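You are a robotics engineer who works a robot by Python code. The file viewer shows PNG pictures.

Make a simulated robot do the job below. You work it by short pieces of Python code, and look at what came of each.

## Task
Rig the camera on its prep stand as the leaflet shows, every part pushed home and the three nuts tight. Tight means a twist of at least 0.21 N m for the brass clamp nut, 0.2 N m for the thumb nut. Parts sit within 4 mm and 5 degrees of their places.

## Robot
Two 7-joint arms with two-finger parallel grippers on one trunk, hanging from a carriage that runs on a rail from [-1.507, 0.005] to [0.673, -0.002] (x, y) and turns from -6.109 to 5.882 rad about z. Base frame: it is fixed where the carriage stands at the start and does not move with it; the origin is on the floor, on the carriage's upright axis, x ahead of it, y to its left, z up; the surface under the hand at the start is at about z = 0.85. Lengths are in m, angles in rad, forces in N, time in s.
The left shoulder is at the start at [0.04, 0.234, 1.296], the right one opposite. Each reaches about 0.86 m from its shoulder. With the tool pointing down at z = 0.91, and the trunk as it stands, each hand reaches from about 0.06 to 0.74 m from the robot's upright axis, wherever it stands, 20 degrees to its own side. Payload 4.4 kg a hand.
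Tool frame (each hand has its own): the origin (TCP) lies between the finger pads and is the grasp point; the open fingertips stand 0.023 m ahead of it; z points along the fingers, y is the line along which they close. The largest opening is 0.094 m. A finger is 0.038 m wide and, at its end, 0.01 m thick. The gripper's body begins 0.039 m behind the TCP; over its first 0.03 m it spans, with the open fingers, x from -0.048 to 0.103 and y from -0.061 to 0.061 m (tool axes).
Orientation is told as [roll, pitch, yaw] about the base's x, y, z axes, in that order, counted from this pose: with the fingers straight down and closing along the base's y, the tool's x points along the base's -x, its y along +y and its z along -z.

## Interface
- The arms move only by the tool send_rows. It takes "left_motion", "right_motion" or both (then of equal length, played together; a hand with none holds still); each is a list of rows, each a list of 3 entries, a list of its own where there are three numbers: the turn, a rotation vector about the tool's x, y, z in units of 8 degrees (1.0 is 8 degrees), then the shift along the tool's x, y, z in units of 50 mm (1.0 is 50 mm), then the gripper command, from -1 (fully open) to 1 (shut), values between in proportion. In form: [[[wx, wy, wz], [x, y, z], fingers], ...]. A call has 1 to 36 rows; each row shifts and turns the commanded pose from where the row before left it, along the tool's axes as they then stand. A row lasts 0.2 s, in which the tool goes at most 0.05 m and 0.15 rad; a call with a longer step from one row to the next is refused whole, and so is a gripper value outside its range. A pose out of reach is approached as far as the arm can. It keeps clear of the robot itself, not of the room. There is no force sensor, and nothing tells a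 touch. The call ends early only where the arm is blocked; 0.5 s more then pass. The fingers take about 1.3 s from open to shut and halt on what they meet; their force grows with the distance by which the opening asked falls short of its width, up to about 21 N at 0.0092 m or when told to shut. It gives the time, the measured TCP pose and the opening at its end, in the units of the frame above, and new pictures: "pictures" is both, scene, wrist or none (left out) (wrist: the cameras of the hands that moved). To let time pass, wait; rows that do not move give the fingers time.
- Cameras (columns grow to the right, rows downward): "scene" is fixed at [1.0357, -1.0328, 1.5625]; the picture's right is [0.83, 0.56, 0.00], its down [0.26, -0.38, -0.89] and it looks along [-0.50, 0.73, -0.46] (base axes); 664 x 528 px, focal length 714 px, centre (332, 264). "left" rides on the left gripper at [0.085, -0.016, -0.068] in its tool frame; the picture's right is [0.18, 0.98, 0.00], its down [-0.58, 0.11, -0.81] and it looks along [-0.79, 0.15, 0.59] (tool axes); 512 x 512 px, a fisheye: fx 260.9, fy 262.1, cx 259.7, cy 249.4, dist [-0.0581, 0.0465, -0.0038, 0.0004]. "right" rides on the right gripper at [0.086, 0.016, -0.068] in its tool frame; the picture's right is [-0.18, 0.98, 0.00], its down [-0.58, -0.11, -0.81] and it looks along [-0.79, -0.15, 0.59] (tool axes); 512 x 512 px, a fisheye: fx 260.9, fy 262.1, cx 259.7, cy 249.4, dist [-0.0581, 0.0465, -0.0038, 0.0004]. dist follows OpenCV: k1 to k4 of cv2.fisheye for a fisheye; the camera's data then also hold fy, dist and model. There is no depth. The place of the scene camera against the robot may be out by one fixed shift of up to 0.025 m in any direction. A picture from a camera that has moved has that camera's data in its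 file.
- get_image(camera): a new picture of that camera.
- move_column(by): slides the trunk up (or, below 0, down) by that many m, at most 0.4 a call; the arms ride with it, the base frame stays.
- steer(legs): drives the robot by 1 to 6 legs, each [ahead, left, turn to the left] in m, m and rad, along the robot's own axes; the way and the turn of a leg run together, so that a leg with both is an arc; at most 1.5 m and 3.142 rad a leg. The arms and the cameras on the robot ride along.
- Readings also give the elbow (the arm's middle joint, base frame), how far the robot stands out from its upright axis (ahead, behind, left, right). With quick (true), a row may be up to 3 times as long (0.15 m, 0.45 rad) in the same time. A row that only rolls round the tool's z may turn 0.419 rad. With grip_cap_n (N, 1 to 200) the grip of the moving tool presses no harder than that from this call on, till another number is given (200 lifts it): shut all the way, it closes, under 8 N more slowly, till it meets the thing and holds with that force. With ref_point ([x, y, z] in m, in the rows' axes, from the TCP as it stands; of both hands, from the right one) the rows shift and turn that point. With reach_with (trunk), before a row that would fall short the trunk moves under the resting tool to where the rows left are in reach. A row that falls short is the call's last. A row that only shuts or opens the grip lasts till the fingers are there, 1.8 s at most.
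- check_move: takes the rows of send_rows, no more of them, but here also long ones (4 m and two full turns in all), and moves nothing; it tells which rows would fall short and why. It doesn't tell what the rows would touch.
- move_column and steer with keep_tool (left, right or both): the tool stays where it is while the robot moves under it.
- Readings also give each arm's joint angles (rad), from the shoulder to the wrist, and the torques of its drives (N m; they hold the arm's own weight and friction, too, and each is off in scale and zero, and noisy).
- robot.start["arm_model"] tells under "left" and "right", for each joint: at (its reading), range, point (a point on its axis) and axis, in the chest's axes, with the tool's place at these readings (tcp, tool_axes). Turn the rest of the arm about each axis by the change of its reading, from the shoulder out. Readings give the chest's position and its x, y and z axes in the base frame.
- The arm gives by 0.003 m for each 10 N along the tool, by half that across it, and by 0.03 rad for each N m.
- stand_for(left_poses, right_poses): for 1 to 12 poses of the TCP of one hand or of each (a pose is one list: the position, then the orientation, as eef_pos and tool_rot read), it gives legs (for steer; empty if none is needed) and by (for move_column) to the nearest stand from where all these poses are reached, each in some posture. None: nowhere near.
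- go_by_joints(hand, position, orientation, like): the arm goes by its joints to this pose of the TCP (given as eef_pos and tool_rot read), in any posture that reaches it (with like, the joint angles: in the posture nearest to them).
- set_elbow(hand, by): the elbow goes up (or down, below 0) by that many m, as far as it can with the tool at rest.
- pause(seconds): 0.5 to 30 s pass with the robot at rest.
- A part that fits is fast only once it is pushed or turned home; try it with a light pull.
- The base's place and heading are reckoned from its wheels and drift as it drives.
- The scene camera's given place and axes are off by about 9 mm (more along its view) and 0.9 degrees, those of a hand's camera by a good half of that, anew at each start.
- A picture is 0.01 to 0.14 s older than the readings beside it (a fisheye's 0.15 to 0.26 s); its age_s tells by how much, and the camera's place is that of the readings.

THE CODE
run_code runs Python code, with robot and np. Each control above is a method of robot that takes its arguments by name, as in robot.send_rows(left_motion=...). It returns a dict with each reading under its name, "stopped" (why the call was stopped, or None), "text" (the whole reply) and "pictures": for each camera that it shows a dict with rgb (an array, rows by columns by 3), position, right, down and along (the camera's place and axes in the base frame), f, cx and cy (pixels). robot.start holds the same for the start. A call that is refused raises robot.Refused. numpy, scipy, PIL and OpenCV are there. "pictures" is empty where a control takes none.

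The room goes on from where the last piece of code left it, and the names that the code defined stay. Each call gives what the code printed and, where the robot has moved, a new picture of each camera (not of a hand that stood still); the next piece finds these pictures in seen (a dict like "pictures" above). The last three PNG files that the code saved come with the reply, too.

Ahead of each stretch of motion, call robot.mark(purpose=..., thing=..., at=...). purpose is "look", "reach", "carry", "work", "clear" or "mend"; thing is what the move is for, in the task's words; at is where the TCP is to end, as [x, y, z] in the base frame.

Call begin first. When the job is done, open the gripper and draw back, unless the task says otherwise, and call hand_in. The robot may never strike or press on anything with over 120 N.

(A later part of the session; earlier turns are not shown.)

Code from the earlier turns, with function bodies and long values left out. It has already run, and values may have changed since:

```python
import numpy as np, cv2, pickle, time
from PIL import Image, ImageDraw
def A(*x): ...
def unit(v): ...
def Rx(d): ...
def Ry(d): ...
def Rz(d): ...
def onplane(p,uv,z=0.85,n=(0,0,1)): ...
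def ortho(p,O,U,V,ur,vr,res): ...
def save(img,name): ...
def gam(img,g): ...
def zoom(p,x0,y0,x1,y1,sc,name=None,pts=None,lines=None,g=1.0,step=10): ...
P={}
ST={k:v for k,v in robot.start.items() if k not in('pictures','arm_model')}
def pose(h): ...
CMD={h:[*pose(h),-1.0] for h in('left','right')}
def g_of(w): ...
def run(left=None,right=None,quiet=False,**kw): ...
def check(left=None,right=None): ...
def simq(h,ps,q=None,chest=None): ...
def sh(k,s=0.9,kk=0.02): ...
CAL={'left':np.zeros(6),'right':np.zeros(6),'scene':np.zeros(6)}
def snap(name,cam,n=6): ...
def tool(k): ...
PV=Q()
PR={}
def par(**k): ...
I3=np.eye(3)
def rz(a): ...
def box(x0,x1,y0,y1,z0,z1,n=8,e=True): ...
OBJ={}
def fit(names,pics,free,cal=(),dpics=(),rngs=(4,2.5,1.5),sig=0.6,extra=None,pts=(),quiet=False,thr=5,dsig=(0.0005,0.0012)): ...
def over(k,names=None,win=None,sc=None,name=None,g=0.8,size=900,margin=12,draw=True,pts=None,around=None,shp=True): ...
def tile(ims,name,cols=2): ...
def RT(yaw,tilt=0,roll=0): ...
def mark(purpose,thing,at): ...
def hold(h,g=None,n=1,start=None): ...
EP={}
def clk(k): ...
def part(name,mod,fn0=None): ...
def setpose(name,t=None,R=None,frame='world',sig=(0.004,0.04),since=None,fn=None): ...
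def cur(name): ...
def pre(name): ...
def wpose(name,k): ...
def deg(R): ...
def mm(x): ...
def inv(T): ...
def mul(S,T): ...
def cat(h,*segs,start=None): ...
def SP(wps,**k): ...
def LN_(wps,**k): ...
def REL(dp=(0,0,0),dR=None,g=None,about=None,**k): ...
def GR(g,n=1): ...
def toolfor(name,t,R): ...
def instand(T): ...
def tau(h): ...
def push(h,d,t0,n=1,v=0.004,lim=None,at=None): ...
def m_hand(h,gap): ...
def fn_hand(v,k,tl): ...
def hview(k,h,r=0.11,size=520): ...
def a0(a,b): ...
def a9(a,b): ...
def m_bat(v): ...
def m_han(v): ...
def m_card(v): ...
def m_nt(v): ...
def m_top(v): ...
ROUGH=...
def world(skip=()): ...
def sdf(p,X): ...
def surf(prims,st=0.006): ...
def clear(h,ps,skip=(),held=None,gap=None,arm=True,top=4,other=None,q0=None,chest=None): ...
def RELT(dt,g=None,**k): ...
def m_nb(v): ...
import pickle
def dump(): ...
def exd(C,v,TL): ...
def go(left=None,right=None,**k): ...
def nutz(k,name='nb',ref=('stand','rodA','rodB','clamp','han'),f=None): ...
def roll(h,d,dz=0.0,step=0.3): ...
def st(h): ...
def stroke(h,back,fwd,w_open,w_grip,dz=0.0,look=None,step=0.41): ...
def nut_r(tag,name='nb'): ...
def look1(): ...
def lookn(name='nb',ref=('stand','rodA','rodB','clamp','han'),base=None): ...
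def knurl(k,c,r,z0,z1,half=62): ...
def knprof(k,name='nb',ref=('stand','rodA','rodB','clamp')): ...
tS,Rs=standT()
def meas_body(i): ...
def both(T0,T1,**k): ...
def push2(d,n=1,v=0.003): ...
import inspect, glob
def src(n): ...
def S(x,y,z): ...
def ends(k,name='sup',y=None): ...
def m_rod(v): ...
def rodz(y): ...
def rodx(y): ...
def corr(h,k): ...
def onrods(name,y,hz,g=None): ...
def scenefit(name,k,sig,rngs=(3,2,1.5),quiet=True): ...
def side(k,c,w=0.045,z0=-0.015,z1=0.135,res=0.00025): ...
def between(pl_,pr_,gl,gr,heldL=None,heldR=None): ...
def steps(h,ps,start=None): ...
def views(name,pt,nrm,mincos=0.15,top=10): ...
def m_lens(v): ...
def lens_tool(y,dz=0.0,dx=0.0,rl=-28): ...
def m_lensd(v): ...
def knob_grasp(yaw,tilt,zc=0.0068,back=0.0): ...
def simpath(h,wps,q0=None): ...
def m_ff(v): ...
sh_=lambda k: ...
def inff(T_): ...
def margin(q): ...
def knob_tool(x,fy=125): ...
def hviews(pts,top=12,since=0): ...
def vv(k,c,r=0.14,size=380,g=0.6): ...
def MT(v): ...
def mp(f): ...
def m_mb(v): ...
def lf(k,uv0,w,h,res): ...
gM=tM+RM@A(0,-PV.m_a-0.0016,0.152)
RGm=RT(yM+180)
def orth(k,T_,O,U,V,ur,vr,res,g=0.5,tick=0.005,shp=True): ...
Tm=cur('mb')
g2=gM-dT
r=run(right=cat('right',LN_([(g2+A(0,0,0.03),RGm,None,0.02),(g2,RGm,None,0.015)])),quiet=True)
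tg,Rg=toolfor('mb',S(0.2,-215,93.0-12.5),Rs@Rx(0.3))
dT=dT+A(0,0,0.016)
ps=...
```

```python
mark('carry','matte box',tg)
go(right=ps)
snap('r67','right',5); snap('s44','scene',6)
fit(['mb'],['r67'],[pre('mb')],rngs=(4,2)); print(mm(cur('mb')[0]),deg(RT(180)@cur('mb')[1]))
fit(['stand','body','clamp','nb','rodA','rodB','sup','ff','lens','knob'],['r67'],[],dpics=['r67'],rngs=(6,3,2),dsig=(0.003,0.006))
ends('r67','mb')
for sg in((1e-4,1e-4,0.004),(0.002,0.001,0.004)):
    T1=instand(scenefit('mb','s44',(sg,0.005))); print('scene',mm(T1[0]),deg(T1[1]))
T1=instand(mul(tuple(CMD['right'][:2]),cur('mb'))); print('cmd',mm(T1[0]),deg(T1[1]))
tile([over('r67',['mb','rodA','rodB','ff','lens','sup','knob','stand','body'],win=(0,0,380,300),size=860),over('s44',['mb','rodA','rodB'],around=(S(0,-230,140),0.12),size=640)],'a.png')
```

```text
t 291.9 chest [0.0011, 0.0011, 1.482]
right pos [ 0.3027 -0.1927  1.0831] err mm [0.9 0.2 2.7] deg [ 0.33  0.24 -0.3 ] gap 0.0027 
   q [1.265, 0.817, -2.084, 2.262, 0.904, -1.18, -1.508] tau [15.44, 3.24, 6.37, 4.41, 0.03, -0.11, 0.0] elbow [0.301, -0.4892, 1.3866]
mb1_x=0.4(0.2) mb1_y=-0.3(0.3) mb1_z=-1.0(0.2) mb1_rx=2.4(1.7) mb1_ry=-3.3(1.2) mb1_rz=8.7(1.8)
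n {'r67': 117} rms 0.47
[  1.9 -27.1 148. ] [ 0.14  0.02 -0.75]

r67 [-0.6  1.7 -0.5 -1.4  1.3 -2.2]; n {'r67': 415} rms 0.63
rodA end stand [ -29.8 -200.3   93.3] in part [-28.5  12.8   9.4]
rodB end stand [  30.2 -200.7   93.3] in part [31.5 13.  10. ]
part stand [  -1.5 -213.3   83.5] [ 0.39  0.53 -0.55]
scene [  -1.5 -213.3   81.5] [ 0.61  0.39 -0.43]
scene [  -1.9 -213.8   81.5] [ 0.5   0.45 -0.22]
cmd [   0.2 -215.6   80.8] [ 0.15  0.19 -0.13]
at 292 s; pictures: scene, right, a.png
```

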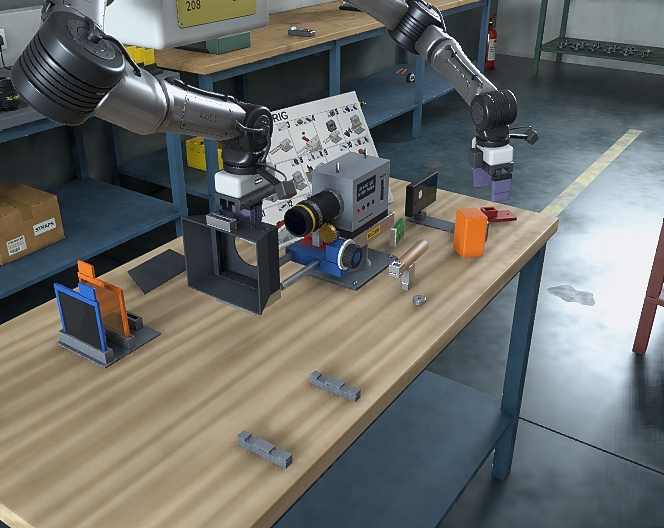

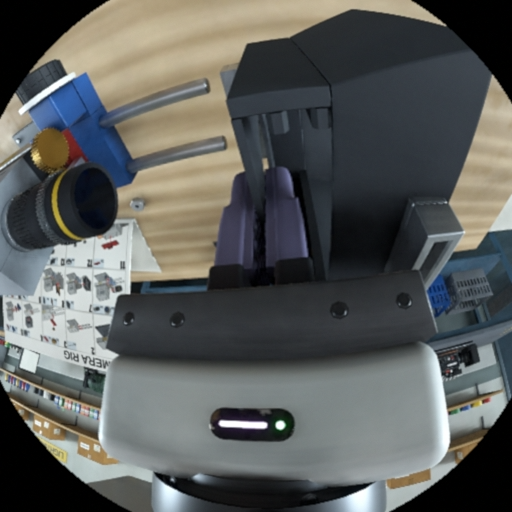

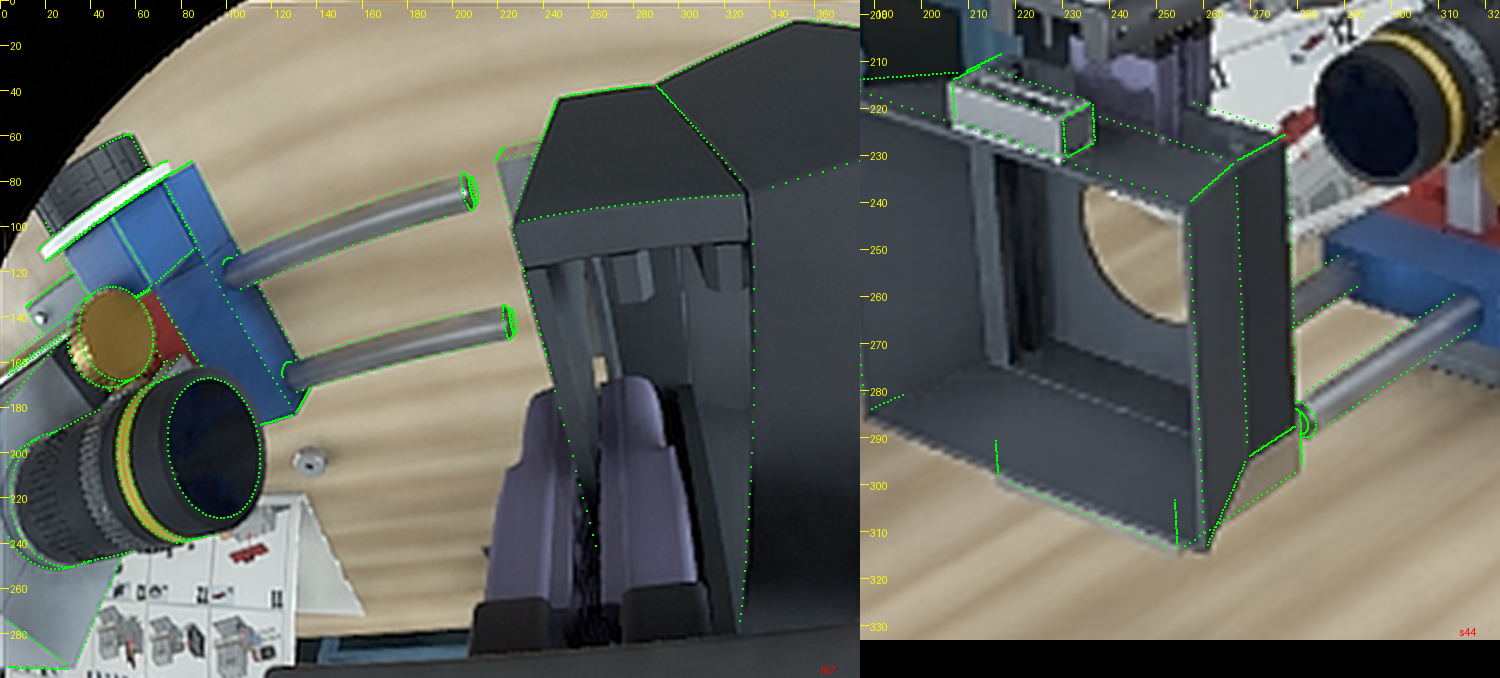

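```python
o=S(-1.5,-213.3,94)
t0=tau('right')
ps=cat('right',REL((0.0018,0.009,-0.0015),Rz(0.4)@Ry(-0.42),about=o,v=0.01),REL((0.0,0.012,0),v=0.004))
go(right=ps,quiet=True); st('right')
snap('r68','right',4); snap('s45','scene',5)
fit(['mb'],['r68'],[pre('mb')],rngs=(4,2),quiet=True); print(mm(cur('mb')[0]),deg(RT(180)@cur('mb')[1]))
fit(['stand','body','clamp','nb','rodA','rodB','sup','ff','lens','knob'],['r68'],[],dpics=['r68'],rngs=(6,3,2),dsig=(0.003,0.006))
ends('r68','mb')
T1=instand(scenefit('mb','s45',((0.001,0.001,0.004),0.005))); print('scene',mm(T1[0]),deg(T1[1]))
tile([over('r68',['mb','rodA','rodB'],win=(130,40,280,190),size=700,draw=False)],'a.png')
```

```text
z [ 303.3 -173.5 1080. ] err [ 0.5 -1.6  1.1] [-0.87  0.48 -0.36] F [-1.2 -5.1  2. ] q7 -1.464 tau7 -0.11 gap 0.0027 t 293.3
[  1.9 -26.4 148.1] [-0.13  0.02 -0.8 ]

r68 [-0.4  2.5 -0.6  1.9  1.2 -2.2]; n {'r68': 395} rms 0.6
rodA end stand [ -29.8 -200.3   93.3] in part [-29.9  -3.6  12.7]
rodB end stand [  30.2 -200.7   93.3] in part [30.1 -3.6 13. ]
part stand [   0.1 -197.1   80.4] [-0.89  0.32 -0.34]
scene [   0.2 -197.9   78.7] [-0.81  0.26  0.03]
at 293 s; pictures: scene, right, a.png
```

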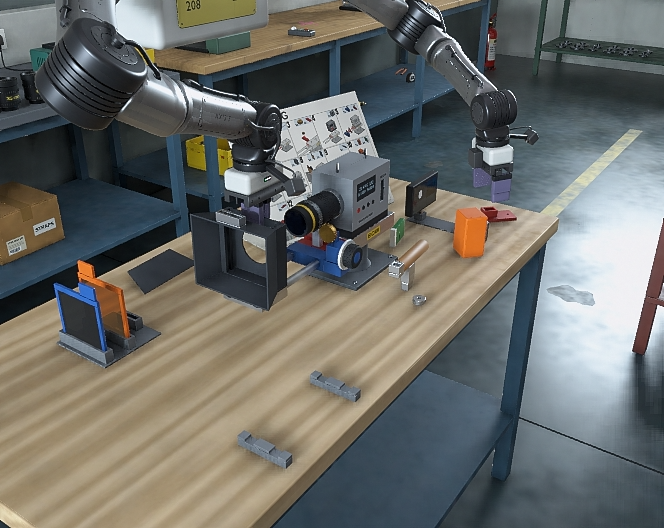

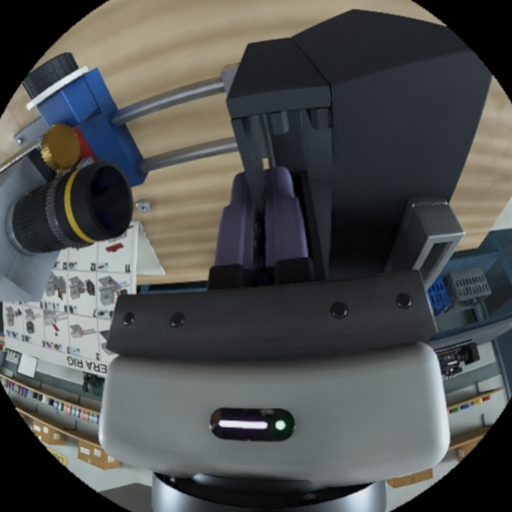

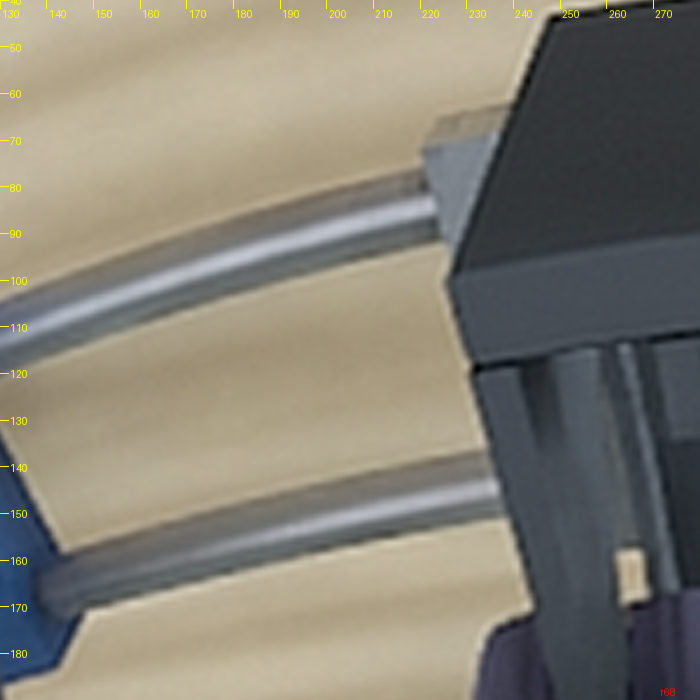

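```python
go(right=cat('right',REL((0,0,0.0014),Rx(0.4),about=S(0,-197,93),v=0.002)),quiet=True); st('right')
snap('r69','right',4); snap('s46','scene',5)
fit(['mb'],['r69'],[pre('mb')],rngs=(4,2),quiet=True); print(mm(cur('mb')[0]),deg(RT(180)@cur('mb')[1]))
fit(['stand','body','clamp','nb','rodA','rodB','sup','ff','lens','knob'],['r69'],[],dpics=['r69'],rngs=(6,3,2),dsig=(0.003,0.006))
ends('r69','mb')
T1=instand(scenefit('mb','s46',((0.001,0.001,0.004),0.005))); print('scene',mm(T1[0]),deg(T1[1]))
```

```text
z [ 302.6 -173.5 1082.3] err [-0.2 -0.7  2.2] [ 0.11 -0.02 -0.36] F [-1.  -0.8  1.1] q7 -1.464 tau7 -0.02 gap 0.0027 t 293.9
[  1.9 -26.4 148.1] [-0.12  0.02 -0.8 ]

r69 [  0.1   1.7  -1.4 -13.5   7.2  -3.4]; n {'r69': 409} rms 0.62
rodA end stand [ -29.8 -200.3   93.3] in part [-30.7  -5.2  11.7]
rodB end stand [  30.2 -200.7   93.3] in part [29.3 -5.2 11.9]
part stand [   0.9 -195.3   81.5] [-0.41  0.15 -0.33]
scene [   1.9 -195.2   80.3] [ 0.12 -0.24  0.22]
at 294 s; pictures: scene
```

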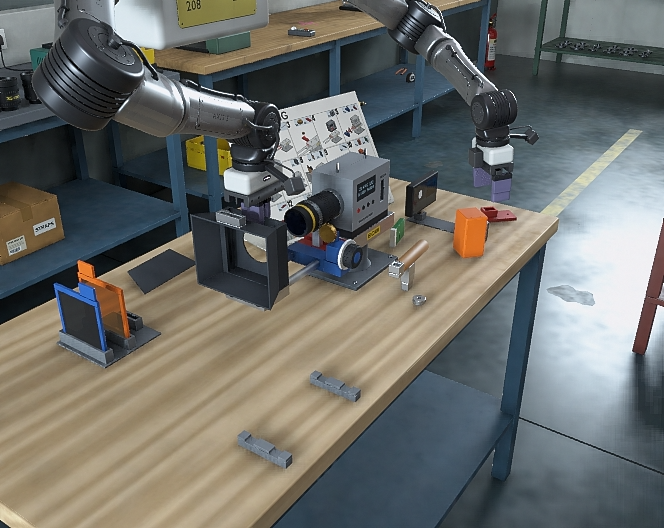

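```python
mark('work','matte box',CMD['right'][0]+A(0,0.105,0))
t0=tau('right')
dirn=A(0.006,1,0.006)
for L,v in((0.014,0.007),(0.03,0.015),(0.044,0.015)):
    r=run(right=cat('right',REL(dirn*L,v=v)),quiet=True); st('right')
    if r['stopped'] or deg(pose('right')[1]@CMD['right'][1].T)[0]<-0.7: break
run(right=hold('right'),quiet=True)
snap('r70','right',4); snap('s47','scene',5)
fit(['mb'],['r70'],[pre('mb')],rngs=(4,2),quiet=True); print(mm(cur('mb')[0]),deg(RT(180)@cur('mb')[1]))
fit(['stand','body','clamp','nb','rodA','rodB','sup','ff','lens','knob'],['r70'],[],dpics=['r70'],rngs=(6,3,2),dsig=(0.003,0.006))
ends('r70','mb'); print('tool',mm(instand(tool('r70'))[0]))
T1=instand(scenefit('mb','s47',((0.001,0.001,0.004),0.005))); print('scene',mm(T1[0]),deg(T1[1]))
tile([over('r70',['mb','rodA','rodB','lens','ff'],win=(60,40,320,290),size=800)],'a.png')
```

```text
z [ 304.3 -158.6 1081.7] err [1.4 0.2 1.5] [-0.18  0.26 -0.36] F [-1.9  0.1 -1.7] q7 -1.443 tau7 0.04 gap 0.0027 t 294.8
z [ 302.8 -129.5 1081.4] err [-0.3 -0.7  1. ] [ 0.11  0.09 -0.47] F [-0.4 -0.2 -1.4] q7 -1.384 tau7 0.06 gap 0.0027 t 295.9
z [ 303.3  -85.5 1083.5] err [-0.  -0.7  2.9] [ 0.33  0.44 -0.07] F [-3.7  2.4 -4.6] q7 -1.342 tau7 0.04 gap 0.0027 t 297.5
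[  1.8 -26.9 147.9] [ 0.1   0.07 -0.68]

r70 [-0.5  2.8 -1.8 -2.9  4.1 -8.6]; n {'r70': 456} rms 0.63
rodA end stand [ -29.8 -200.3   93.3] in part [-29.6 -96.   11.6]
rodB end stand [  30.2 -200.7   93.3] in part [ 30.4 -96.1  12.2]
part stand [   0.1 -104.3   82.5] [ 0.65  0.59 -0.23]
tool [  -0.1 -132.6  230.2]
scene [   0.7 -104.8   80.6] [0.87 0.22 0.33]
at 298 s; pictures: scene, right, a.png
```

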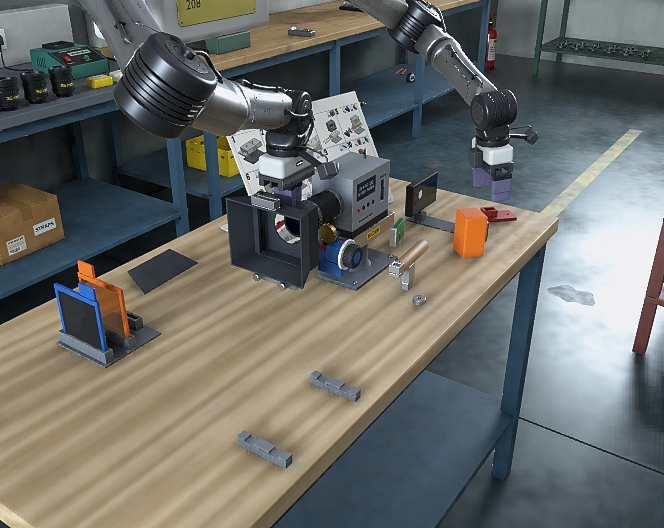

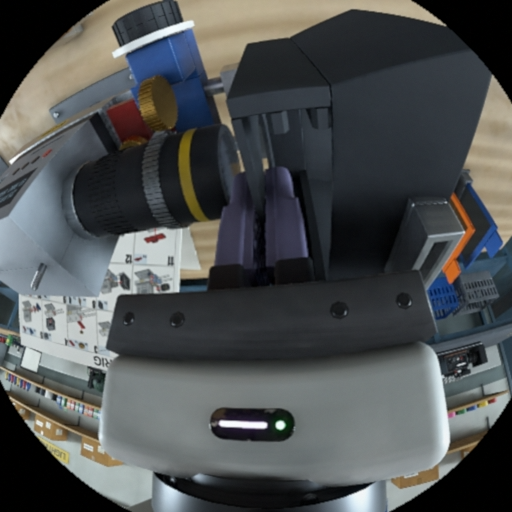

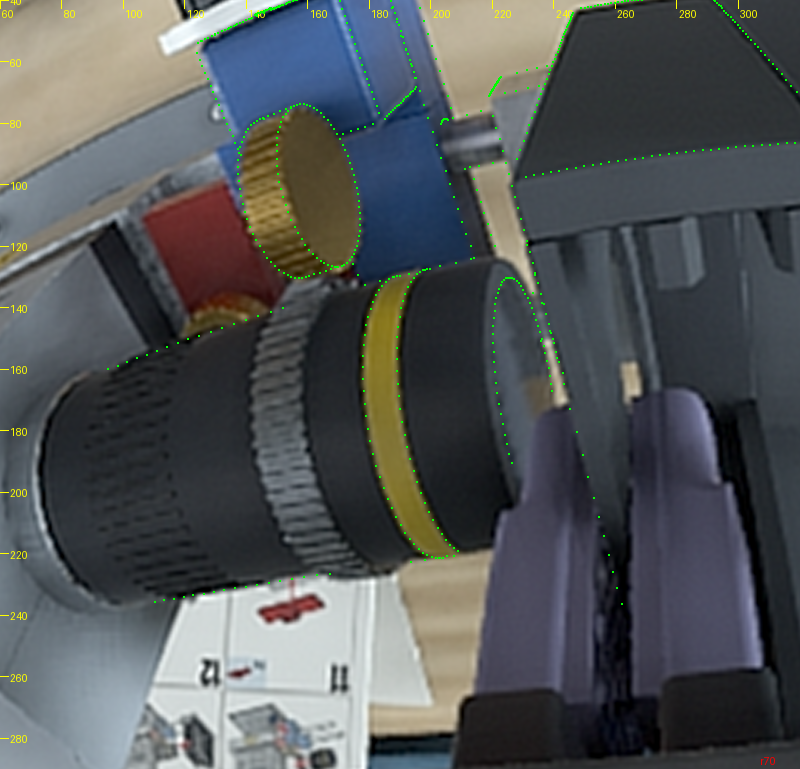

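```python
mark('work','matte box',CMD['right'][0]+A(0,0.016,0.005))
Tw=wpose('mb','r70')
run(right=cat('right',GR(g_of(0.009))),quiet=True)
run(right=cat('right',REL((0,0,0.005),v=0.006)),quiet=True)
run(right=hold('right',1.0),quiet=True); t0=tau('right'); st('right')
run(right=cat('right',REL((0,0.012,0),v=0.006)),quiet=True); st('right')
push('right',(0,0.003,0),t0,n=3,v=0.004,lim=5)
run(right=hold('right'),quiet=True)
snap('r71','right',4); snap('s48','scene',5)
t_,R_=cur('mb'); f=setpose('mb',t_+A(0,0,0.005),R_,frame='right',sig=(0.002,0.015),since=clk('r71'))
fit(['mb'],['r71'],[f],rngs=(8,4,2),quiet=True); print(mm(cur('mb')[0]),deg(RT(180)@cur('mb')[1]))
fit(['stand','body','clamp','nb','rodA','rodB','sup','ff','lens','knob'],['r71'],[],dpics=['r71'],rngs=(6,3,2),dsig=(0.003,0.006))
ends('r71','mb'); print('tool',mm(instand(tool('r71'))[0]))
T1=instand(scenefit('mb','s48',((0.001,0.002,0.002),0.005))); print('scene',mm(T1[0]),deg(T1[1]))
tile([over('r71',['mb','rodA','rodB','lens','ff'],win=(150,20,300,200),size=800,draw=False),over('s48',['mb','ff'],around=(S(30,-100,130),0.09),size=640,draw=False)],'a.png')
```

```text
z [ 303.7  -85.4 1087.3] err [ 0.4 -0.6  1.7] [-0.12  0.15 -0.19] F [0. 0. 0.] q7 -1.332 tau7 -0.02 gap 0.003 t 300.5
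z [ 304.1  -75.2 1086. ] err [ 0.8 -2.4  0.4] [-0.29  0.09 -0.13] F [ 0.1 -3.2 -0.1] q7 -1.316 tau7 0.01 gap 0.003 t 301.3
pos [ 303.7  -72.2 1086.5] err [ 0.4 -2.4  0.9] [-0.18  0.09 -0.13] F [-0.2 -2.8  0.5] gap 0.003
pos [ 304.1  -68.2 1086. ] err [ 0.8 -1.4  0.4] [-0.18  0.2  -0.01] F [-0.4 -2.7 -4.9] gap 0.003
pos [ 304.4  -66.7 1087.1] err [ 1.1 -2.9  1.5] [-0.58  0.25 -0.07] F [-0.7 -6.4 -3. ] gap 0.003
[  1.3 -26.2 153.4] [-0.24  0.26 -0.87]

r71 [-1.2  2.5  0.2 -2.   4.4 -9.9]; n {'r71': 440} rms 0.64
rodA end stand [ -29.8 -200.3   93.3] in part [ -29.  -113.1   10.1]
rodB end stand [  30.2 -200.7   93.3] in part [  31.  -112.8   10.4]
part stand [  0.5 -87.6  82. ] [-0.55  0.38 -0.7 ]
tool [  -0.5 -112.9  235.5]
scene [  1.3 -88.7  80.2] [-0.31  0.19 -0.02]
at 304 s; pictures: scene, right, a.png
```

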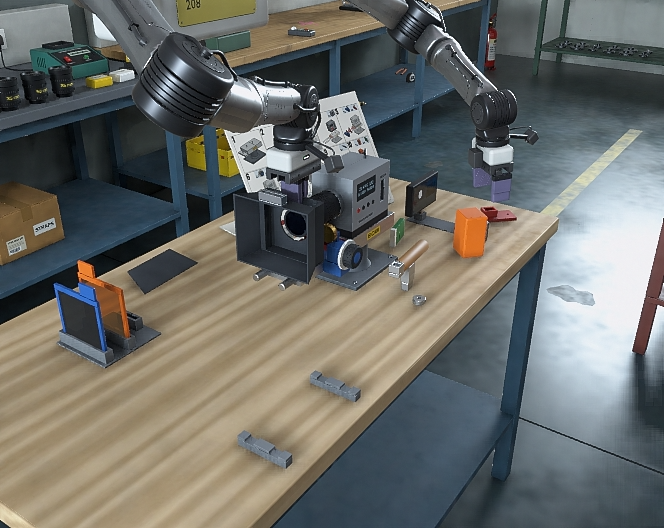

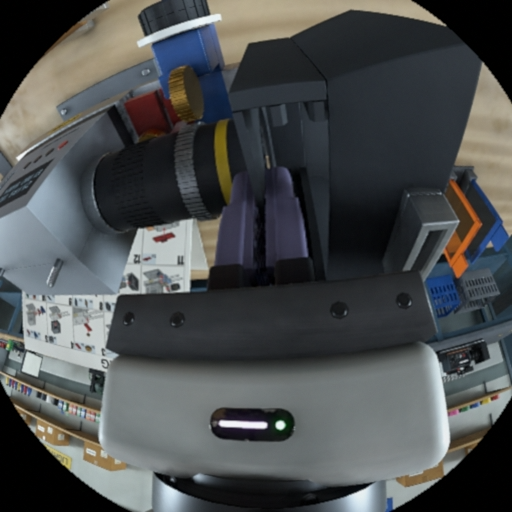

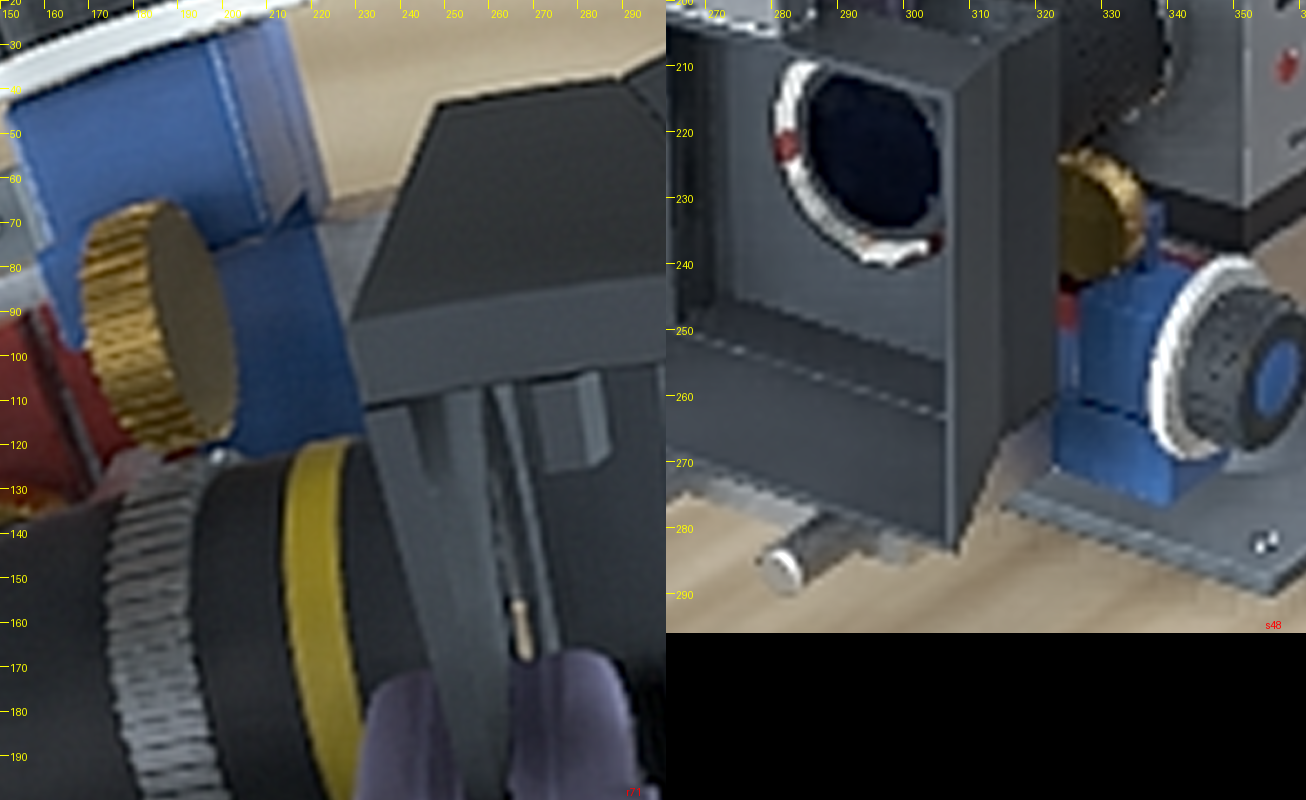

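```python
G=np.array([[x,y,z] for x in(0.03,0.08,0.13) for y in(-0.45,-0.40,-0.35) for z in(0.86,0.92,0.98)])
ks=hviews(G,12)
tile([vv(k,A(0.07,-0.41,0.92),r=0.11) for k in ks[:8]],'a.png',4)
save(zoom(P['s47'],45,240,200,375,7,g=0.7),'b.png')
G=np.array([[x,y,0.86] for x in(-0.05,-0.01,0.03) for y in(-0.2,-0.13,-0.06)])
ks=hviews(G,12)
tile([vv(k,A(-0.01,-0.13,0.86),r=0.11) for k in ks[:8]],'c.png',4)
```

```text
[(0.31, 'r65', 0.29, 0.93), (0.32, 'r66', 0.3, 0.93), (0.34, 'r64', 0.34, 1.0), (0.46, 'r67', 0.44, 0.93), (0.46, 'r68', 0.45, 0.96), (0.46, 'r69', 0.45, 0.96), (0.51, 'l41', 0.51, 1.0), (0.51, 'r70', 0.5, 0.96), (0.53, 'r71', 0.51, 0.96), (0.55, 'l5', 0.55, 1.0), (0.58, 't2', 0.56, 0.96), (0.6, 't3', 0.56, 0.89)]
[(0.32, 'l42', 0.32, 1.0), (0.32, 'l8', 0.32, 1.0), (0.34, 'l41', 0.34, 1.0), (0.38, 'r32', 0.29, 0.67), (0.38, 'r6', 0.29, 0.67), (0.41, 'r31', 0.31, 0.67), (0.43, 'l6', 0.43, 1.0), (0.43, 'l7', 0.43, 1.0), (0.45, 't10', 0.45, 1.0), (0.46, 'l5', 0.46, 1.0), (0.46, 't8', 0.46, 1.0), (0.46, 't9', 0.46, 1.0)]
at 304 s; pictures: a.png, b.png, c.png
```

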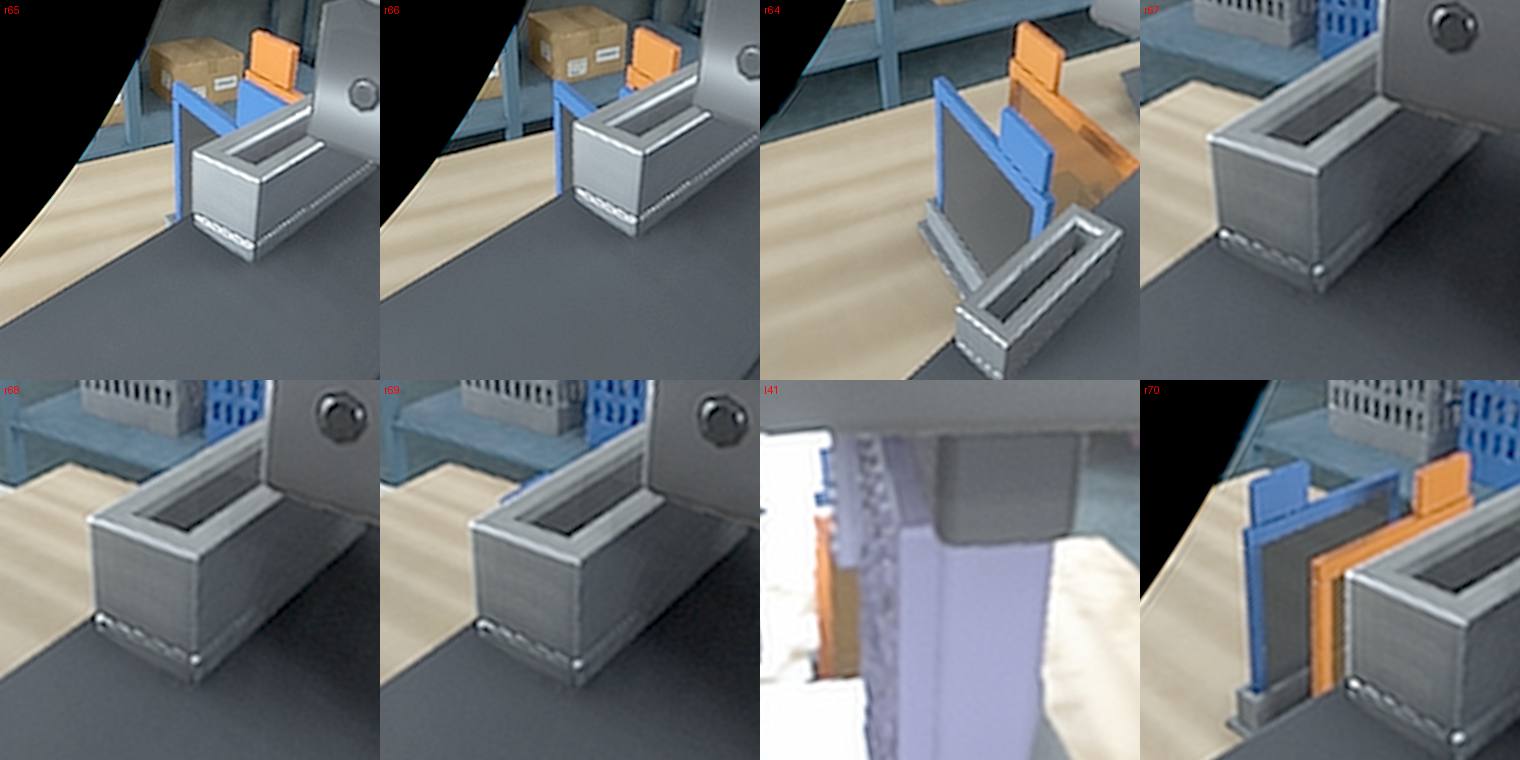

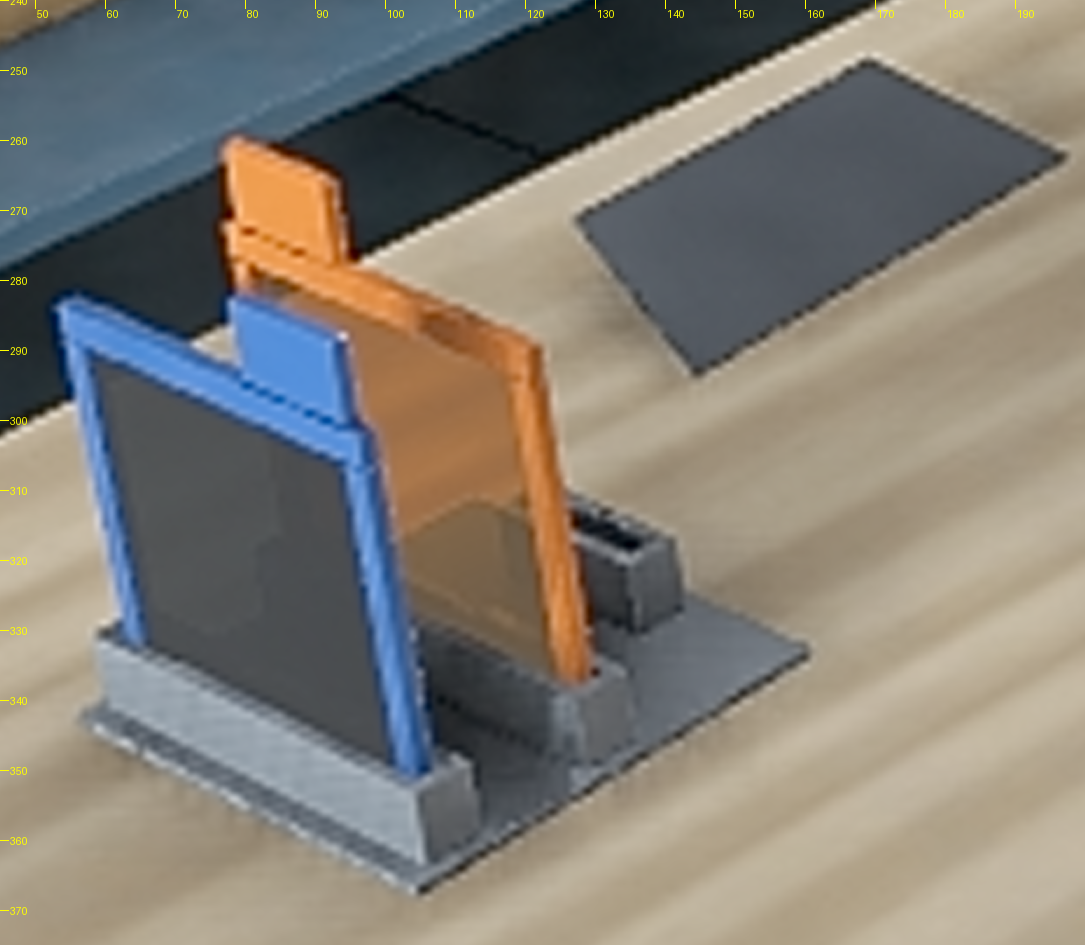

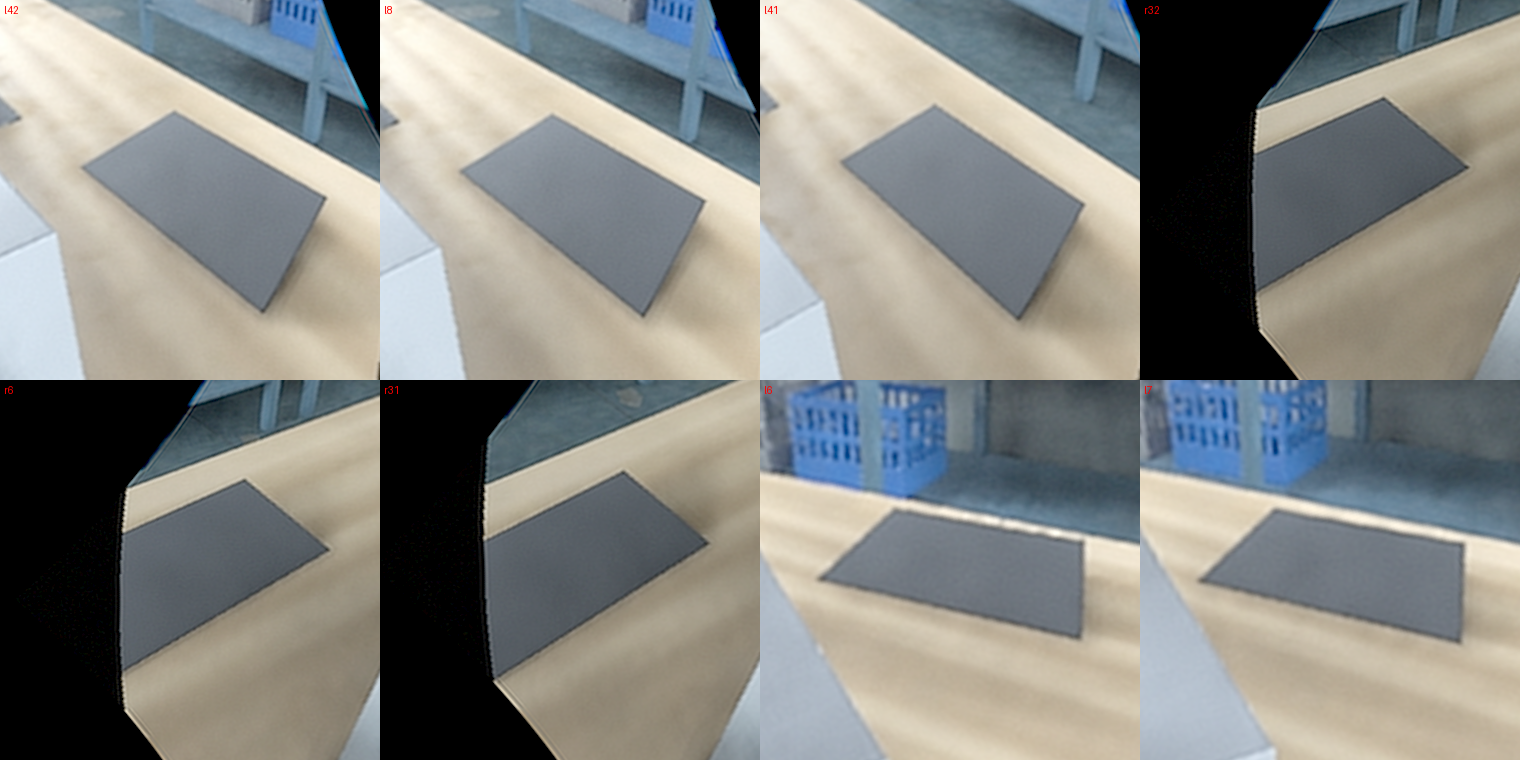

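```python
zT=0.8515
c0,c1,c2=[onplane(P['s47'],uv,zT) for uv in((105,367.6),(56.4,343.2),(160.7,334))]; print(c0,c1,c2)
u=unit(c0-c1); ra=np.arctan2(u[1],u[0]); o=(c0+c1)/2; print(np.degrees(ra),np.linalg.norm(c0-c1),np.linalg.norm(c2-c0))
par(kx_=(o[0],0.005),ky_=(o[1],0.005),ka_=(ra,0.05),q_w=(0.07,0.005),q_l=(0.14,0.01),q_t=(0.003,0.001),q_bw=(0.064,0.004),q_bd=(0.009,0.002),q_bh=(0.025,0.005),q_y1=(0.014,0.006),q_y2=(0.066,0.01),q_y3=(0.118,0.01),q_sw=(0.027,0.005),
    f_w=(0.056,0.002),f_t=(0.003,0.0006),f_h=(0.115,0.01),f_t0=(0.014,0.005),f_t1=(0.054,0.003),f_th=(0.03,0.005),f_z=(0.004,0.0015),f_b=(0.007,0.002))
def QT(v): return A(v.kx_,v.ky_,zT),rz(v.ka_)
def qp(f): return lambda v,tl:(lambda T_:T_[0]+T_[1]@A(*f(v)))(QT(v))
top=lambda v:v.f_z+v.f_h
PT=[(lambda v:(v.q_w,0,0),(105,367.6)),(lambda v:(-v.q_w,0,0),(56.4,343.2)),(lambda v:(v.q_w,v.q_l,0),(160.7,334)),
 (lambda v:(-v.f_w,v.q_y1-v.f_t,top(v)),(53.3,283.3)),(lambda v:(v.f_w,v.q_y1-v.f_t,top(v)),(96.4,302.2)),(lambda v:(v.f_t0,v.q_y1-v.f_t,top(v)+v.f_th),(77.6,282.6)),(lambda v:(v.f_t1,v.q_y1-v.f_t,top(v)+v.f_th),(92.9,288.6)),
 (lambda v:(-v.f_w,v.q_y2-v.f_t,top(v)),(76.7,272.6)),(lambda v:(v.f_w,v.q_y2-v.f_t,top(v)),(120,289.6)),(lambda v:(-v.f_t1,v.q_y2-v.f_t,top(v)+v.f_th),(76.7,260.4)),(lambda v:(-v.f_t0,v.q_y2-v.f_t,top(v)+v.f_th),(91.9,266)),
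 (lambda v:(v.q_bw,v.q_y1-v.q_bd,v.q_bh),(104.6,352.5)),(lambda v:(-v.q_bw,v.q_y1-v.q_bd,v.q_bh),(58.7,330.5)),(lambda v:(v.q_bw,v.q_y1+v.q_bd,v.q_bh),(112.3,348.7)),(lambda v:(v.q_bw,v.q_y1-v.q_bd,v.q_t),(106,363.3)),(lambda v:(v.q_bw,v.q_y2+v.q_bd,v.q_bh),(134.5,335)),
 (lambda v:(v.q_sw,v.q_y3+v.q_bd,v.q_bh),(141.3,316.6)),(lambda v:(v.q_sw,v.q_y3-v.q_bd,v.q_t),(136,330.3))]
fit([],[],['kx_','ky_','ka_','q_*','f_*'],pts=[('s47',qp(f),A(*uv),0.7) for f,uv in PT],rngs=(2,))
def m_rack(v): return [box(-v.q_w,v.q_w,0,v.q_l,0,v.q_t)]+[box(-w,w,y-v.q_bd,y+v.q_bd,v.q_t-0.0005,v.q_bh,n=6) for w,y in((v.q_bw,v.q_y1),(v.q_bw,v.q_y2),(v.q_sw,v.q_y3))]
def m_fil(s):
    return lambda v:[box(-v.f_w,v.f_w,-v.f_t,v.f_t,0,v.f_h,n=14),box(s*v.f_t0,s*v.f_t1,-v.f_t,v.f_t,v.f_h-0.0005,v.f_h+v.f_th,n=6)]
part('rack',m_rack,QT)
part('fb',m_fil(1),lambda v:mul(QT(v),(A(0,v.q_y1,v.f_z),I3))); part('fo',m_fil(-1),lambda v:mul(QT(v),(A(0,v.q_y2,v.f_z),I3)))
for n in list(PV):
    if n.startswith(('q_','f_')) and n not in('f_t','f_z','f_w'): PR[n]=(PV[n],0.003)
fit(['rack','fb','fo'],['s47','s48','r64','r70','r65'],['kx_','ky_','ka_','q_*','f_*'],dpics=['r64','r70','r65'],rngs=(3,2,1.5),dsig=(0.0005,0.002)) if False else None
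tile([over(k,['rack','fb','fo'],size=500) for k in('s47','r64','r70')],'a.png',3)
print([n for n in PV if n.startswith(('q_','f_'))])
```

```text
[ 0.1558 -0.413   0.8515] [ 0.0253 -0.4129  0.8515] [ 0.1577 -0.2858  0.8515]
-0.034710312310957066 0.1305369020874814 0.12714703926754356
f_w=56.1(0.8) f_z=4.0(1.5) f_g=0.0(1.0) kx_=90.6(1.1) ky_=-413.0(1.0) ka_=-2.1(6.9) q_w=65.9(1.1) q_l=128.1(1.8) q_t=3.2(0.8) q_bw=61.3(0.9) q_bd=8.3(0.5) q_bh=24.8(1.0) q_y1=15.3(1.1) q_y2=65.4(1.2) q_y3=115.0(1.6) q_sw=24.6(1.7) f_t=3.0(0.5) f_h=116.5(1.7) f_t0=13.2(1.2) f_t1=52.4(1.2) f_th=24.5(0.9) f_b=7.0(2.0)
n {} rms 0.42
['f_w', 'f_z', 'f_g', 'q_w', 'q_l', 'q_t', 'q_bw', 'q_bd', 'q_bh', 'q_y1', 'q_y2', 'q_y3', 'q_sw', 'f_t', 'f_h', 'f_t0', 'f_t1', 'f_th', 'f_b']
at 304 s; pictures: a.png
```

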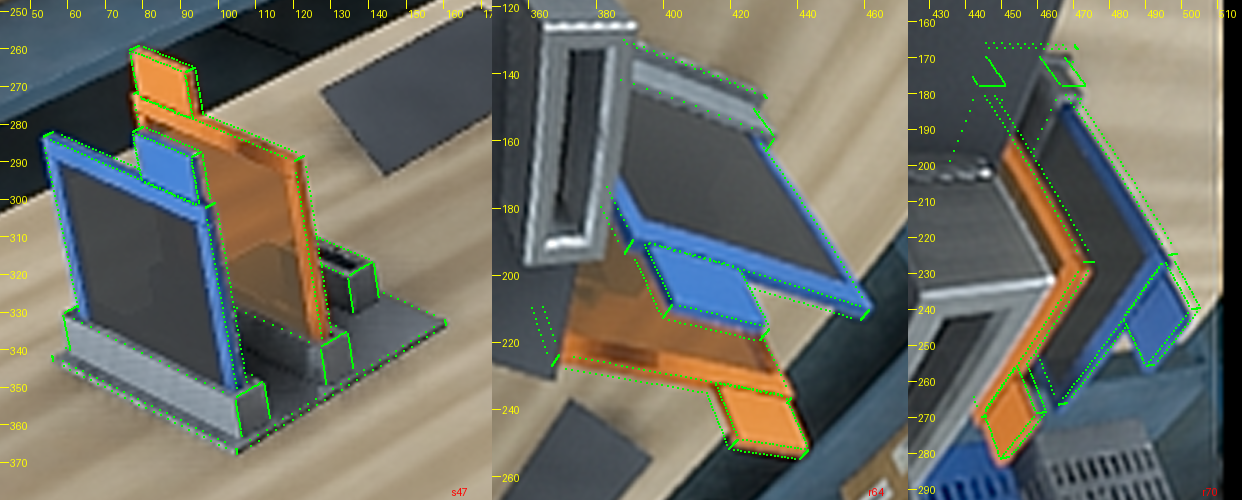

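```python
print([n for n in OBJ if n not in EP])
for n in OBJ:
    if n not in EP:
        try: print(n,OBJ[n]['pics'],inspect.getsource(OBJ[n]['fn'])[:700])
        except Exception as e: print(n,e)
old=pickle.load(open('state.pkl','rb')); print(type(old), list(old.keys()) if isinstance(old,dict) else len(old))
```

```text
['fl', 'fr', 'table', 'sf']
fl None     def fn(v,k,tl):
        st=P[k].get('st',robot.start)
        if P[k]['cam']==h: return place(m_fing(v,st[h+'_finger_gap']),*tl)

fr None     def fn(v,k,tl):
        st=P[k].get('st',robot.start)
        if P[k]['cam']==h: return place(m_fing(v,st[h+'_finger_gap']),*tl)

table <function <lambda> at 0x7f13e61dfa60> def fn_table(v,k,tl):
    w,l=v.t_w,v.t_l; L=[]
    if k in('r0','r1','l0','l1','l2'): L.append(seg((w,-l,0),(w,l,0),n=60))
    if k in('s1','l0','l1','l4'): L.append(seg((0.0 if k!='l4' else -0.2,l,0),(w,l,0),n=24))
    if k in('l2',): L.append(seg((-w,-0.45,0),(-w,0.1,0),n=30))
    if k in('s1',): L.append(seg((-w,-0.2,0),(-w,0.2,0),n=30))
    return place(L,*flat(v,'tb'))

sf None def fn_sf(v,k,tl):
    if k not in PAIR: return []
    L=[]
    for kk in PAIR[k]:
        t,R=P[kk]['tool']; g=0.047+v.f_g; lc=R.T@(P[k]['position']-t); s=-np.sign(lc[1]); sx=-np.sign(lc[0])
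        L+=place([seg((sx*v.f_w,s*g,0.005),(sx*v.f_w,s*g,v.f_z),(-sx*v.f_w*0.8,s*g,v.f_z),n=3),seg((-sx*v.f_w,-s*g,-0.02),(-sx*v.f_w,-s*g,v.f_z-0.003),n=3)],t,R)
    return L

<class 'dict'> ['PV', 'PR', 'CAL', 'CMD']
at 304 s; pictures: none, as the robot has not moved
```

```python
ren={'f_w':'i_w','f_z':'i_z','f_t':'i_t','f_h':'i_h','f_t0':'i_t0','f_t1':'i_t1','f_th':'i_th','f_b':'i_b'}
print([n for n in old['PV'] if n.startswith(('f_','i_','q_','m_')) or n in('mx','my','ma')])
for a_,b_ in ren.items():
    PV[b_]=PV.pop(a_); PR[b_]=PR.pop(a_)
for n in('f_w','f_z','f_g'): PV[n]=old['PV'][n]; PR[n]=old['PR'][n]
def m_fil(s):
    return lambda v:[box(-v.i_w,v.i_w,-v.i_t,v.i_t,0,v.i_h,n=14),box(s*v.i_t0,s*v.i_t1,-v.i_t,v.i_t,v.i_h-0.0005,v.i_h+v.i_th,n=6)]
part('fb',m_fil(1),lambda v:mul(QT(v),(A(0,v.q_y1,v.i_z),I3))); part('fo',m_fil(-1),lambda v:mul(QT(v),(A(0,v.q_y2,v.i_z),I3)))
del ROUGH['filters']
fit(['rack','fb','fo'],['s47','s48','r64','r70','r65'],['kx_','ky_','ka_','q_*','i_*'],dpics=['r64','r70','r65'],rngs=(3,2,1.5),dsig=(0.0015,0.004))
def dump():
    pickle.dump(dict(PV=dict(PV),PR=PR,CAL=CAL,CMD=CMD),open('state2.pkl','wb'))
dump()
tile([over(k,['rack','fb','fo'],size=500) for k in('s47','r64','r70')],'a.png',3)
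```

```text
['f_w', 'f_z', 'f_g']
kx_=90.0(0.6) ky_=-411.2(0.3) ka_=-6.5(2.0) q_w=67.0(0.6) q_l=128.6(1.5) q_t=1.2(1.4) q_bw=60.5(0.3) q_bd=8.6(0.2) q_bh=25.9(0.5) q_y1=12.7(0.4) q_y2=63.0(0.4) q_y3=111.8(0.7) q_sw=26.3(0.7) i_w=56.4(0.2) i_z=3.9(1.3) i_t=2.4(0.1) i_h=116.6(1.4) i_t0=14.4(0.3) i_t1=52.1(0.3) i_th=24.1(0.2) i_b=7.0(3.0)
r64 [ 0.5  1.4  0.4  2.  -3.  -1.4]; r70 [ 0.1  1.6 -1.5  5.5 -1.1 -0.5]; r65 [-0.1 -1.2 -1.7  0.  -2.1  1.7]; n {'s47': 279, 's48': 276, 'r64': 165, 'r70': 173, 'r65': 39} rms 0.48
at 304 s; pictures: a.png
```

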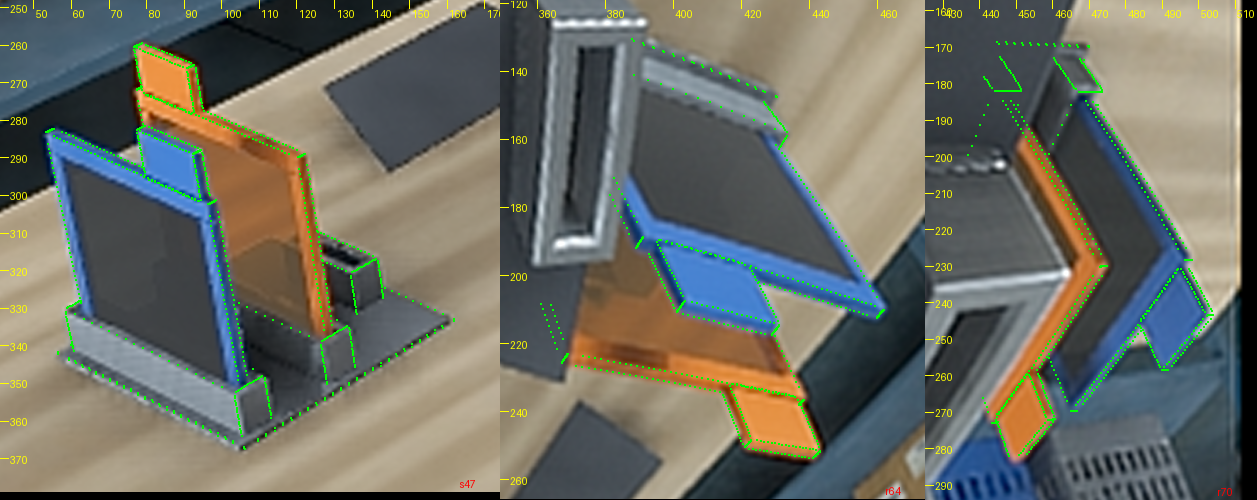

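```python
setpose('mb',S(0.3,-88.7,80.6),Rs@Rx(0.3),sig=((0.0008,0.001,0.001),0.01),since=ST['clock']+0.01)
def fil_grasp(n):
    t,R=cur(n); s=1 if n=='fb' else -1
    return t+R@A(s*0.0333,0,PV.i_h+0.0255),R@RT(180)
gO,RO=fil_grasp('fo'); hov=gO+A(0,0,0.05)
p0=cat('right',REL((0,-0.003,0),v=0.004),GR(g_of(0.014)))
p1=cat('right',REL((0,0,0.03),v=0.015),SP([(A(0.285,-0.09,1.155),None,None),(A(0.12,-0.30,1.12),None,g_of(0.026)),(hov+A(0,0,0.015),RO,None),(hov,RO,None)],v=0.045),start=p0[-1])
clear('right',p1[1:],top=4); qs=simq('right',p1); print(len(p1),steps('right',p1,p0[-1]),min(margin(q) for q,e in qs))
Tin=mul(inv((gO,RO)),cur('fo')); tM,RM=cur('mb')
tg,Rg=mul((tM+RM@A(0,-0.0448,PV.m_z1+0.008),RM),inv(Tin))
p2=cat('right',LN_([(gO,RO,None)],v=0.02),REL((0,0,0.035),v=0.018),SP([(A(0.10,-0.31,1.16),None,None),(A(0.19,-0.17,1.262),None,None),(tg+A(-0.01,-0.004,0.02),Rg,None),(tg,Rg,None)],v=0.045),start=p1[-1])
EP['fo'].append(dict(frame='right',fn=lambda v:Tin,**{'from':1e9})); clear('right',p2[5:],held='fo',gap=0.005,top=4,q0=qs[-1][0]); EP['fo'].pop()
q2=simq('right',p2,qs[-1][0]); print(min(margin(q) for q,e in q2),np.round(max(q[3] for q,e in q2),2))
r=check(right=p0+p1+p2)
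```

```text
right [('mb/hand', 5.7, 0), ('fo/hand', 30.3, 10), ('lens/hand', 34.4, 0), ('fb/hand', 46.9, 10)] ik 0.18 [ 0.96  1.39 -2.54  2.45  0.   -0.99 -1.42]
12 [0.009 0.045] 0.03
right [('mb/held', 8.0, 10), ('lens/held', 42.4, 10), ('rack/held', 51.4, 0), ('fb/held', 57.1, 0)] ik 0.378 [ 1.92  0.3  -2.25  2.48  1.31 -0.95 -0.99]
0.03 2.48
right hand would fall short: row 7, 8, 9, 10, 11, 12, 13, 21, 22 (row 7: joint 4 at its end (1 is at the shoulder); short by 0.009 m and 0.0 rad; another posture of the arm reaches the last pose; with reach_with the robot looks for a place from which the rows are in reach)
at 304 s; pictures: scene
```

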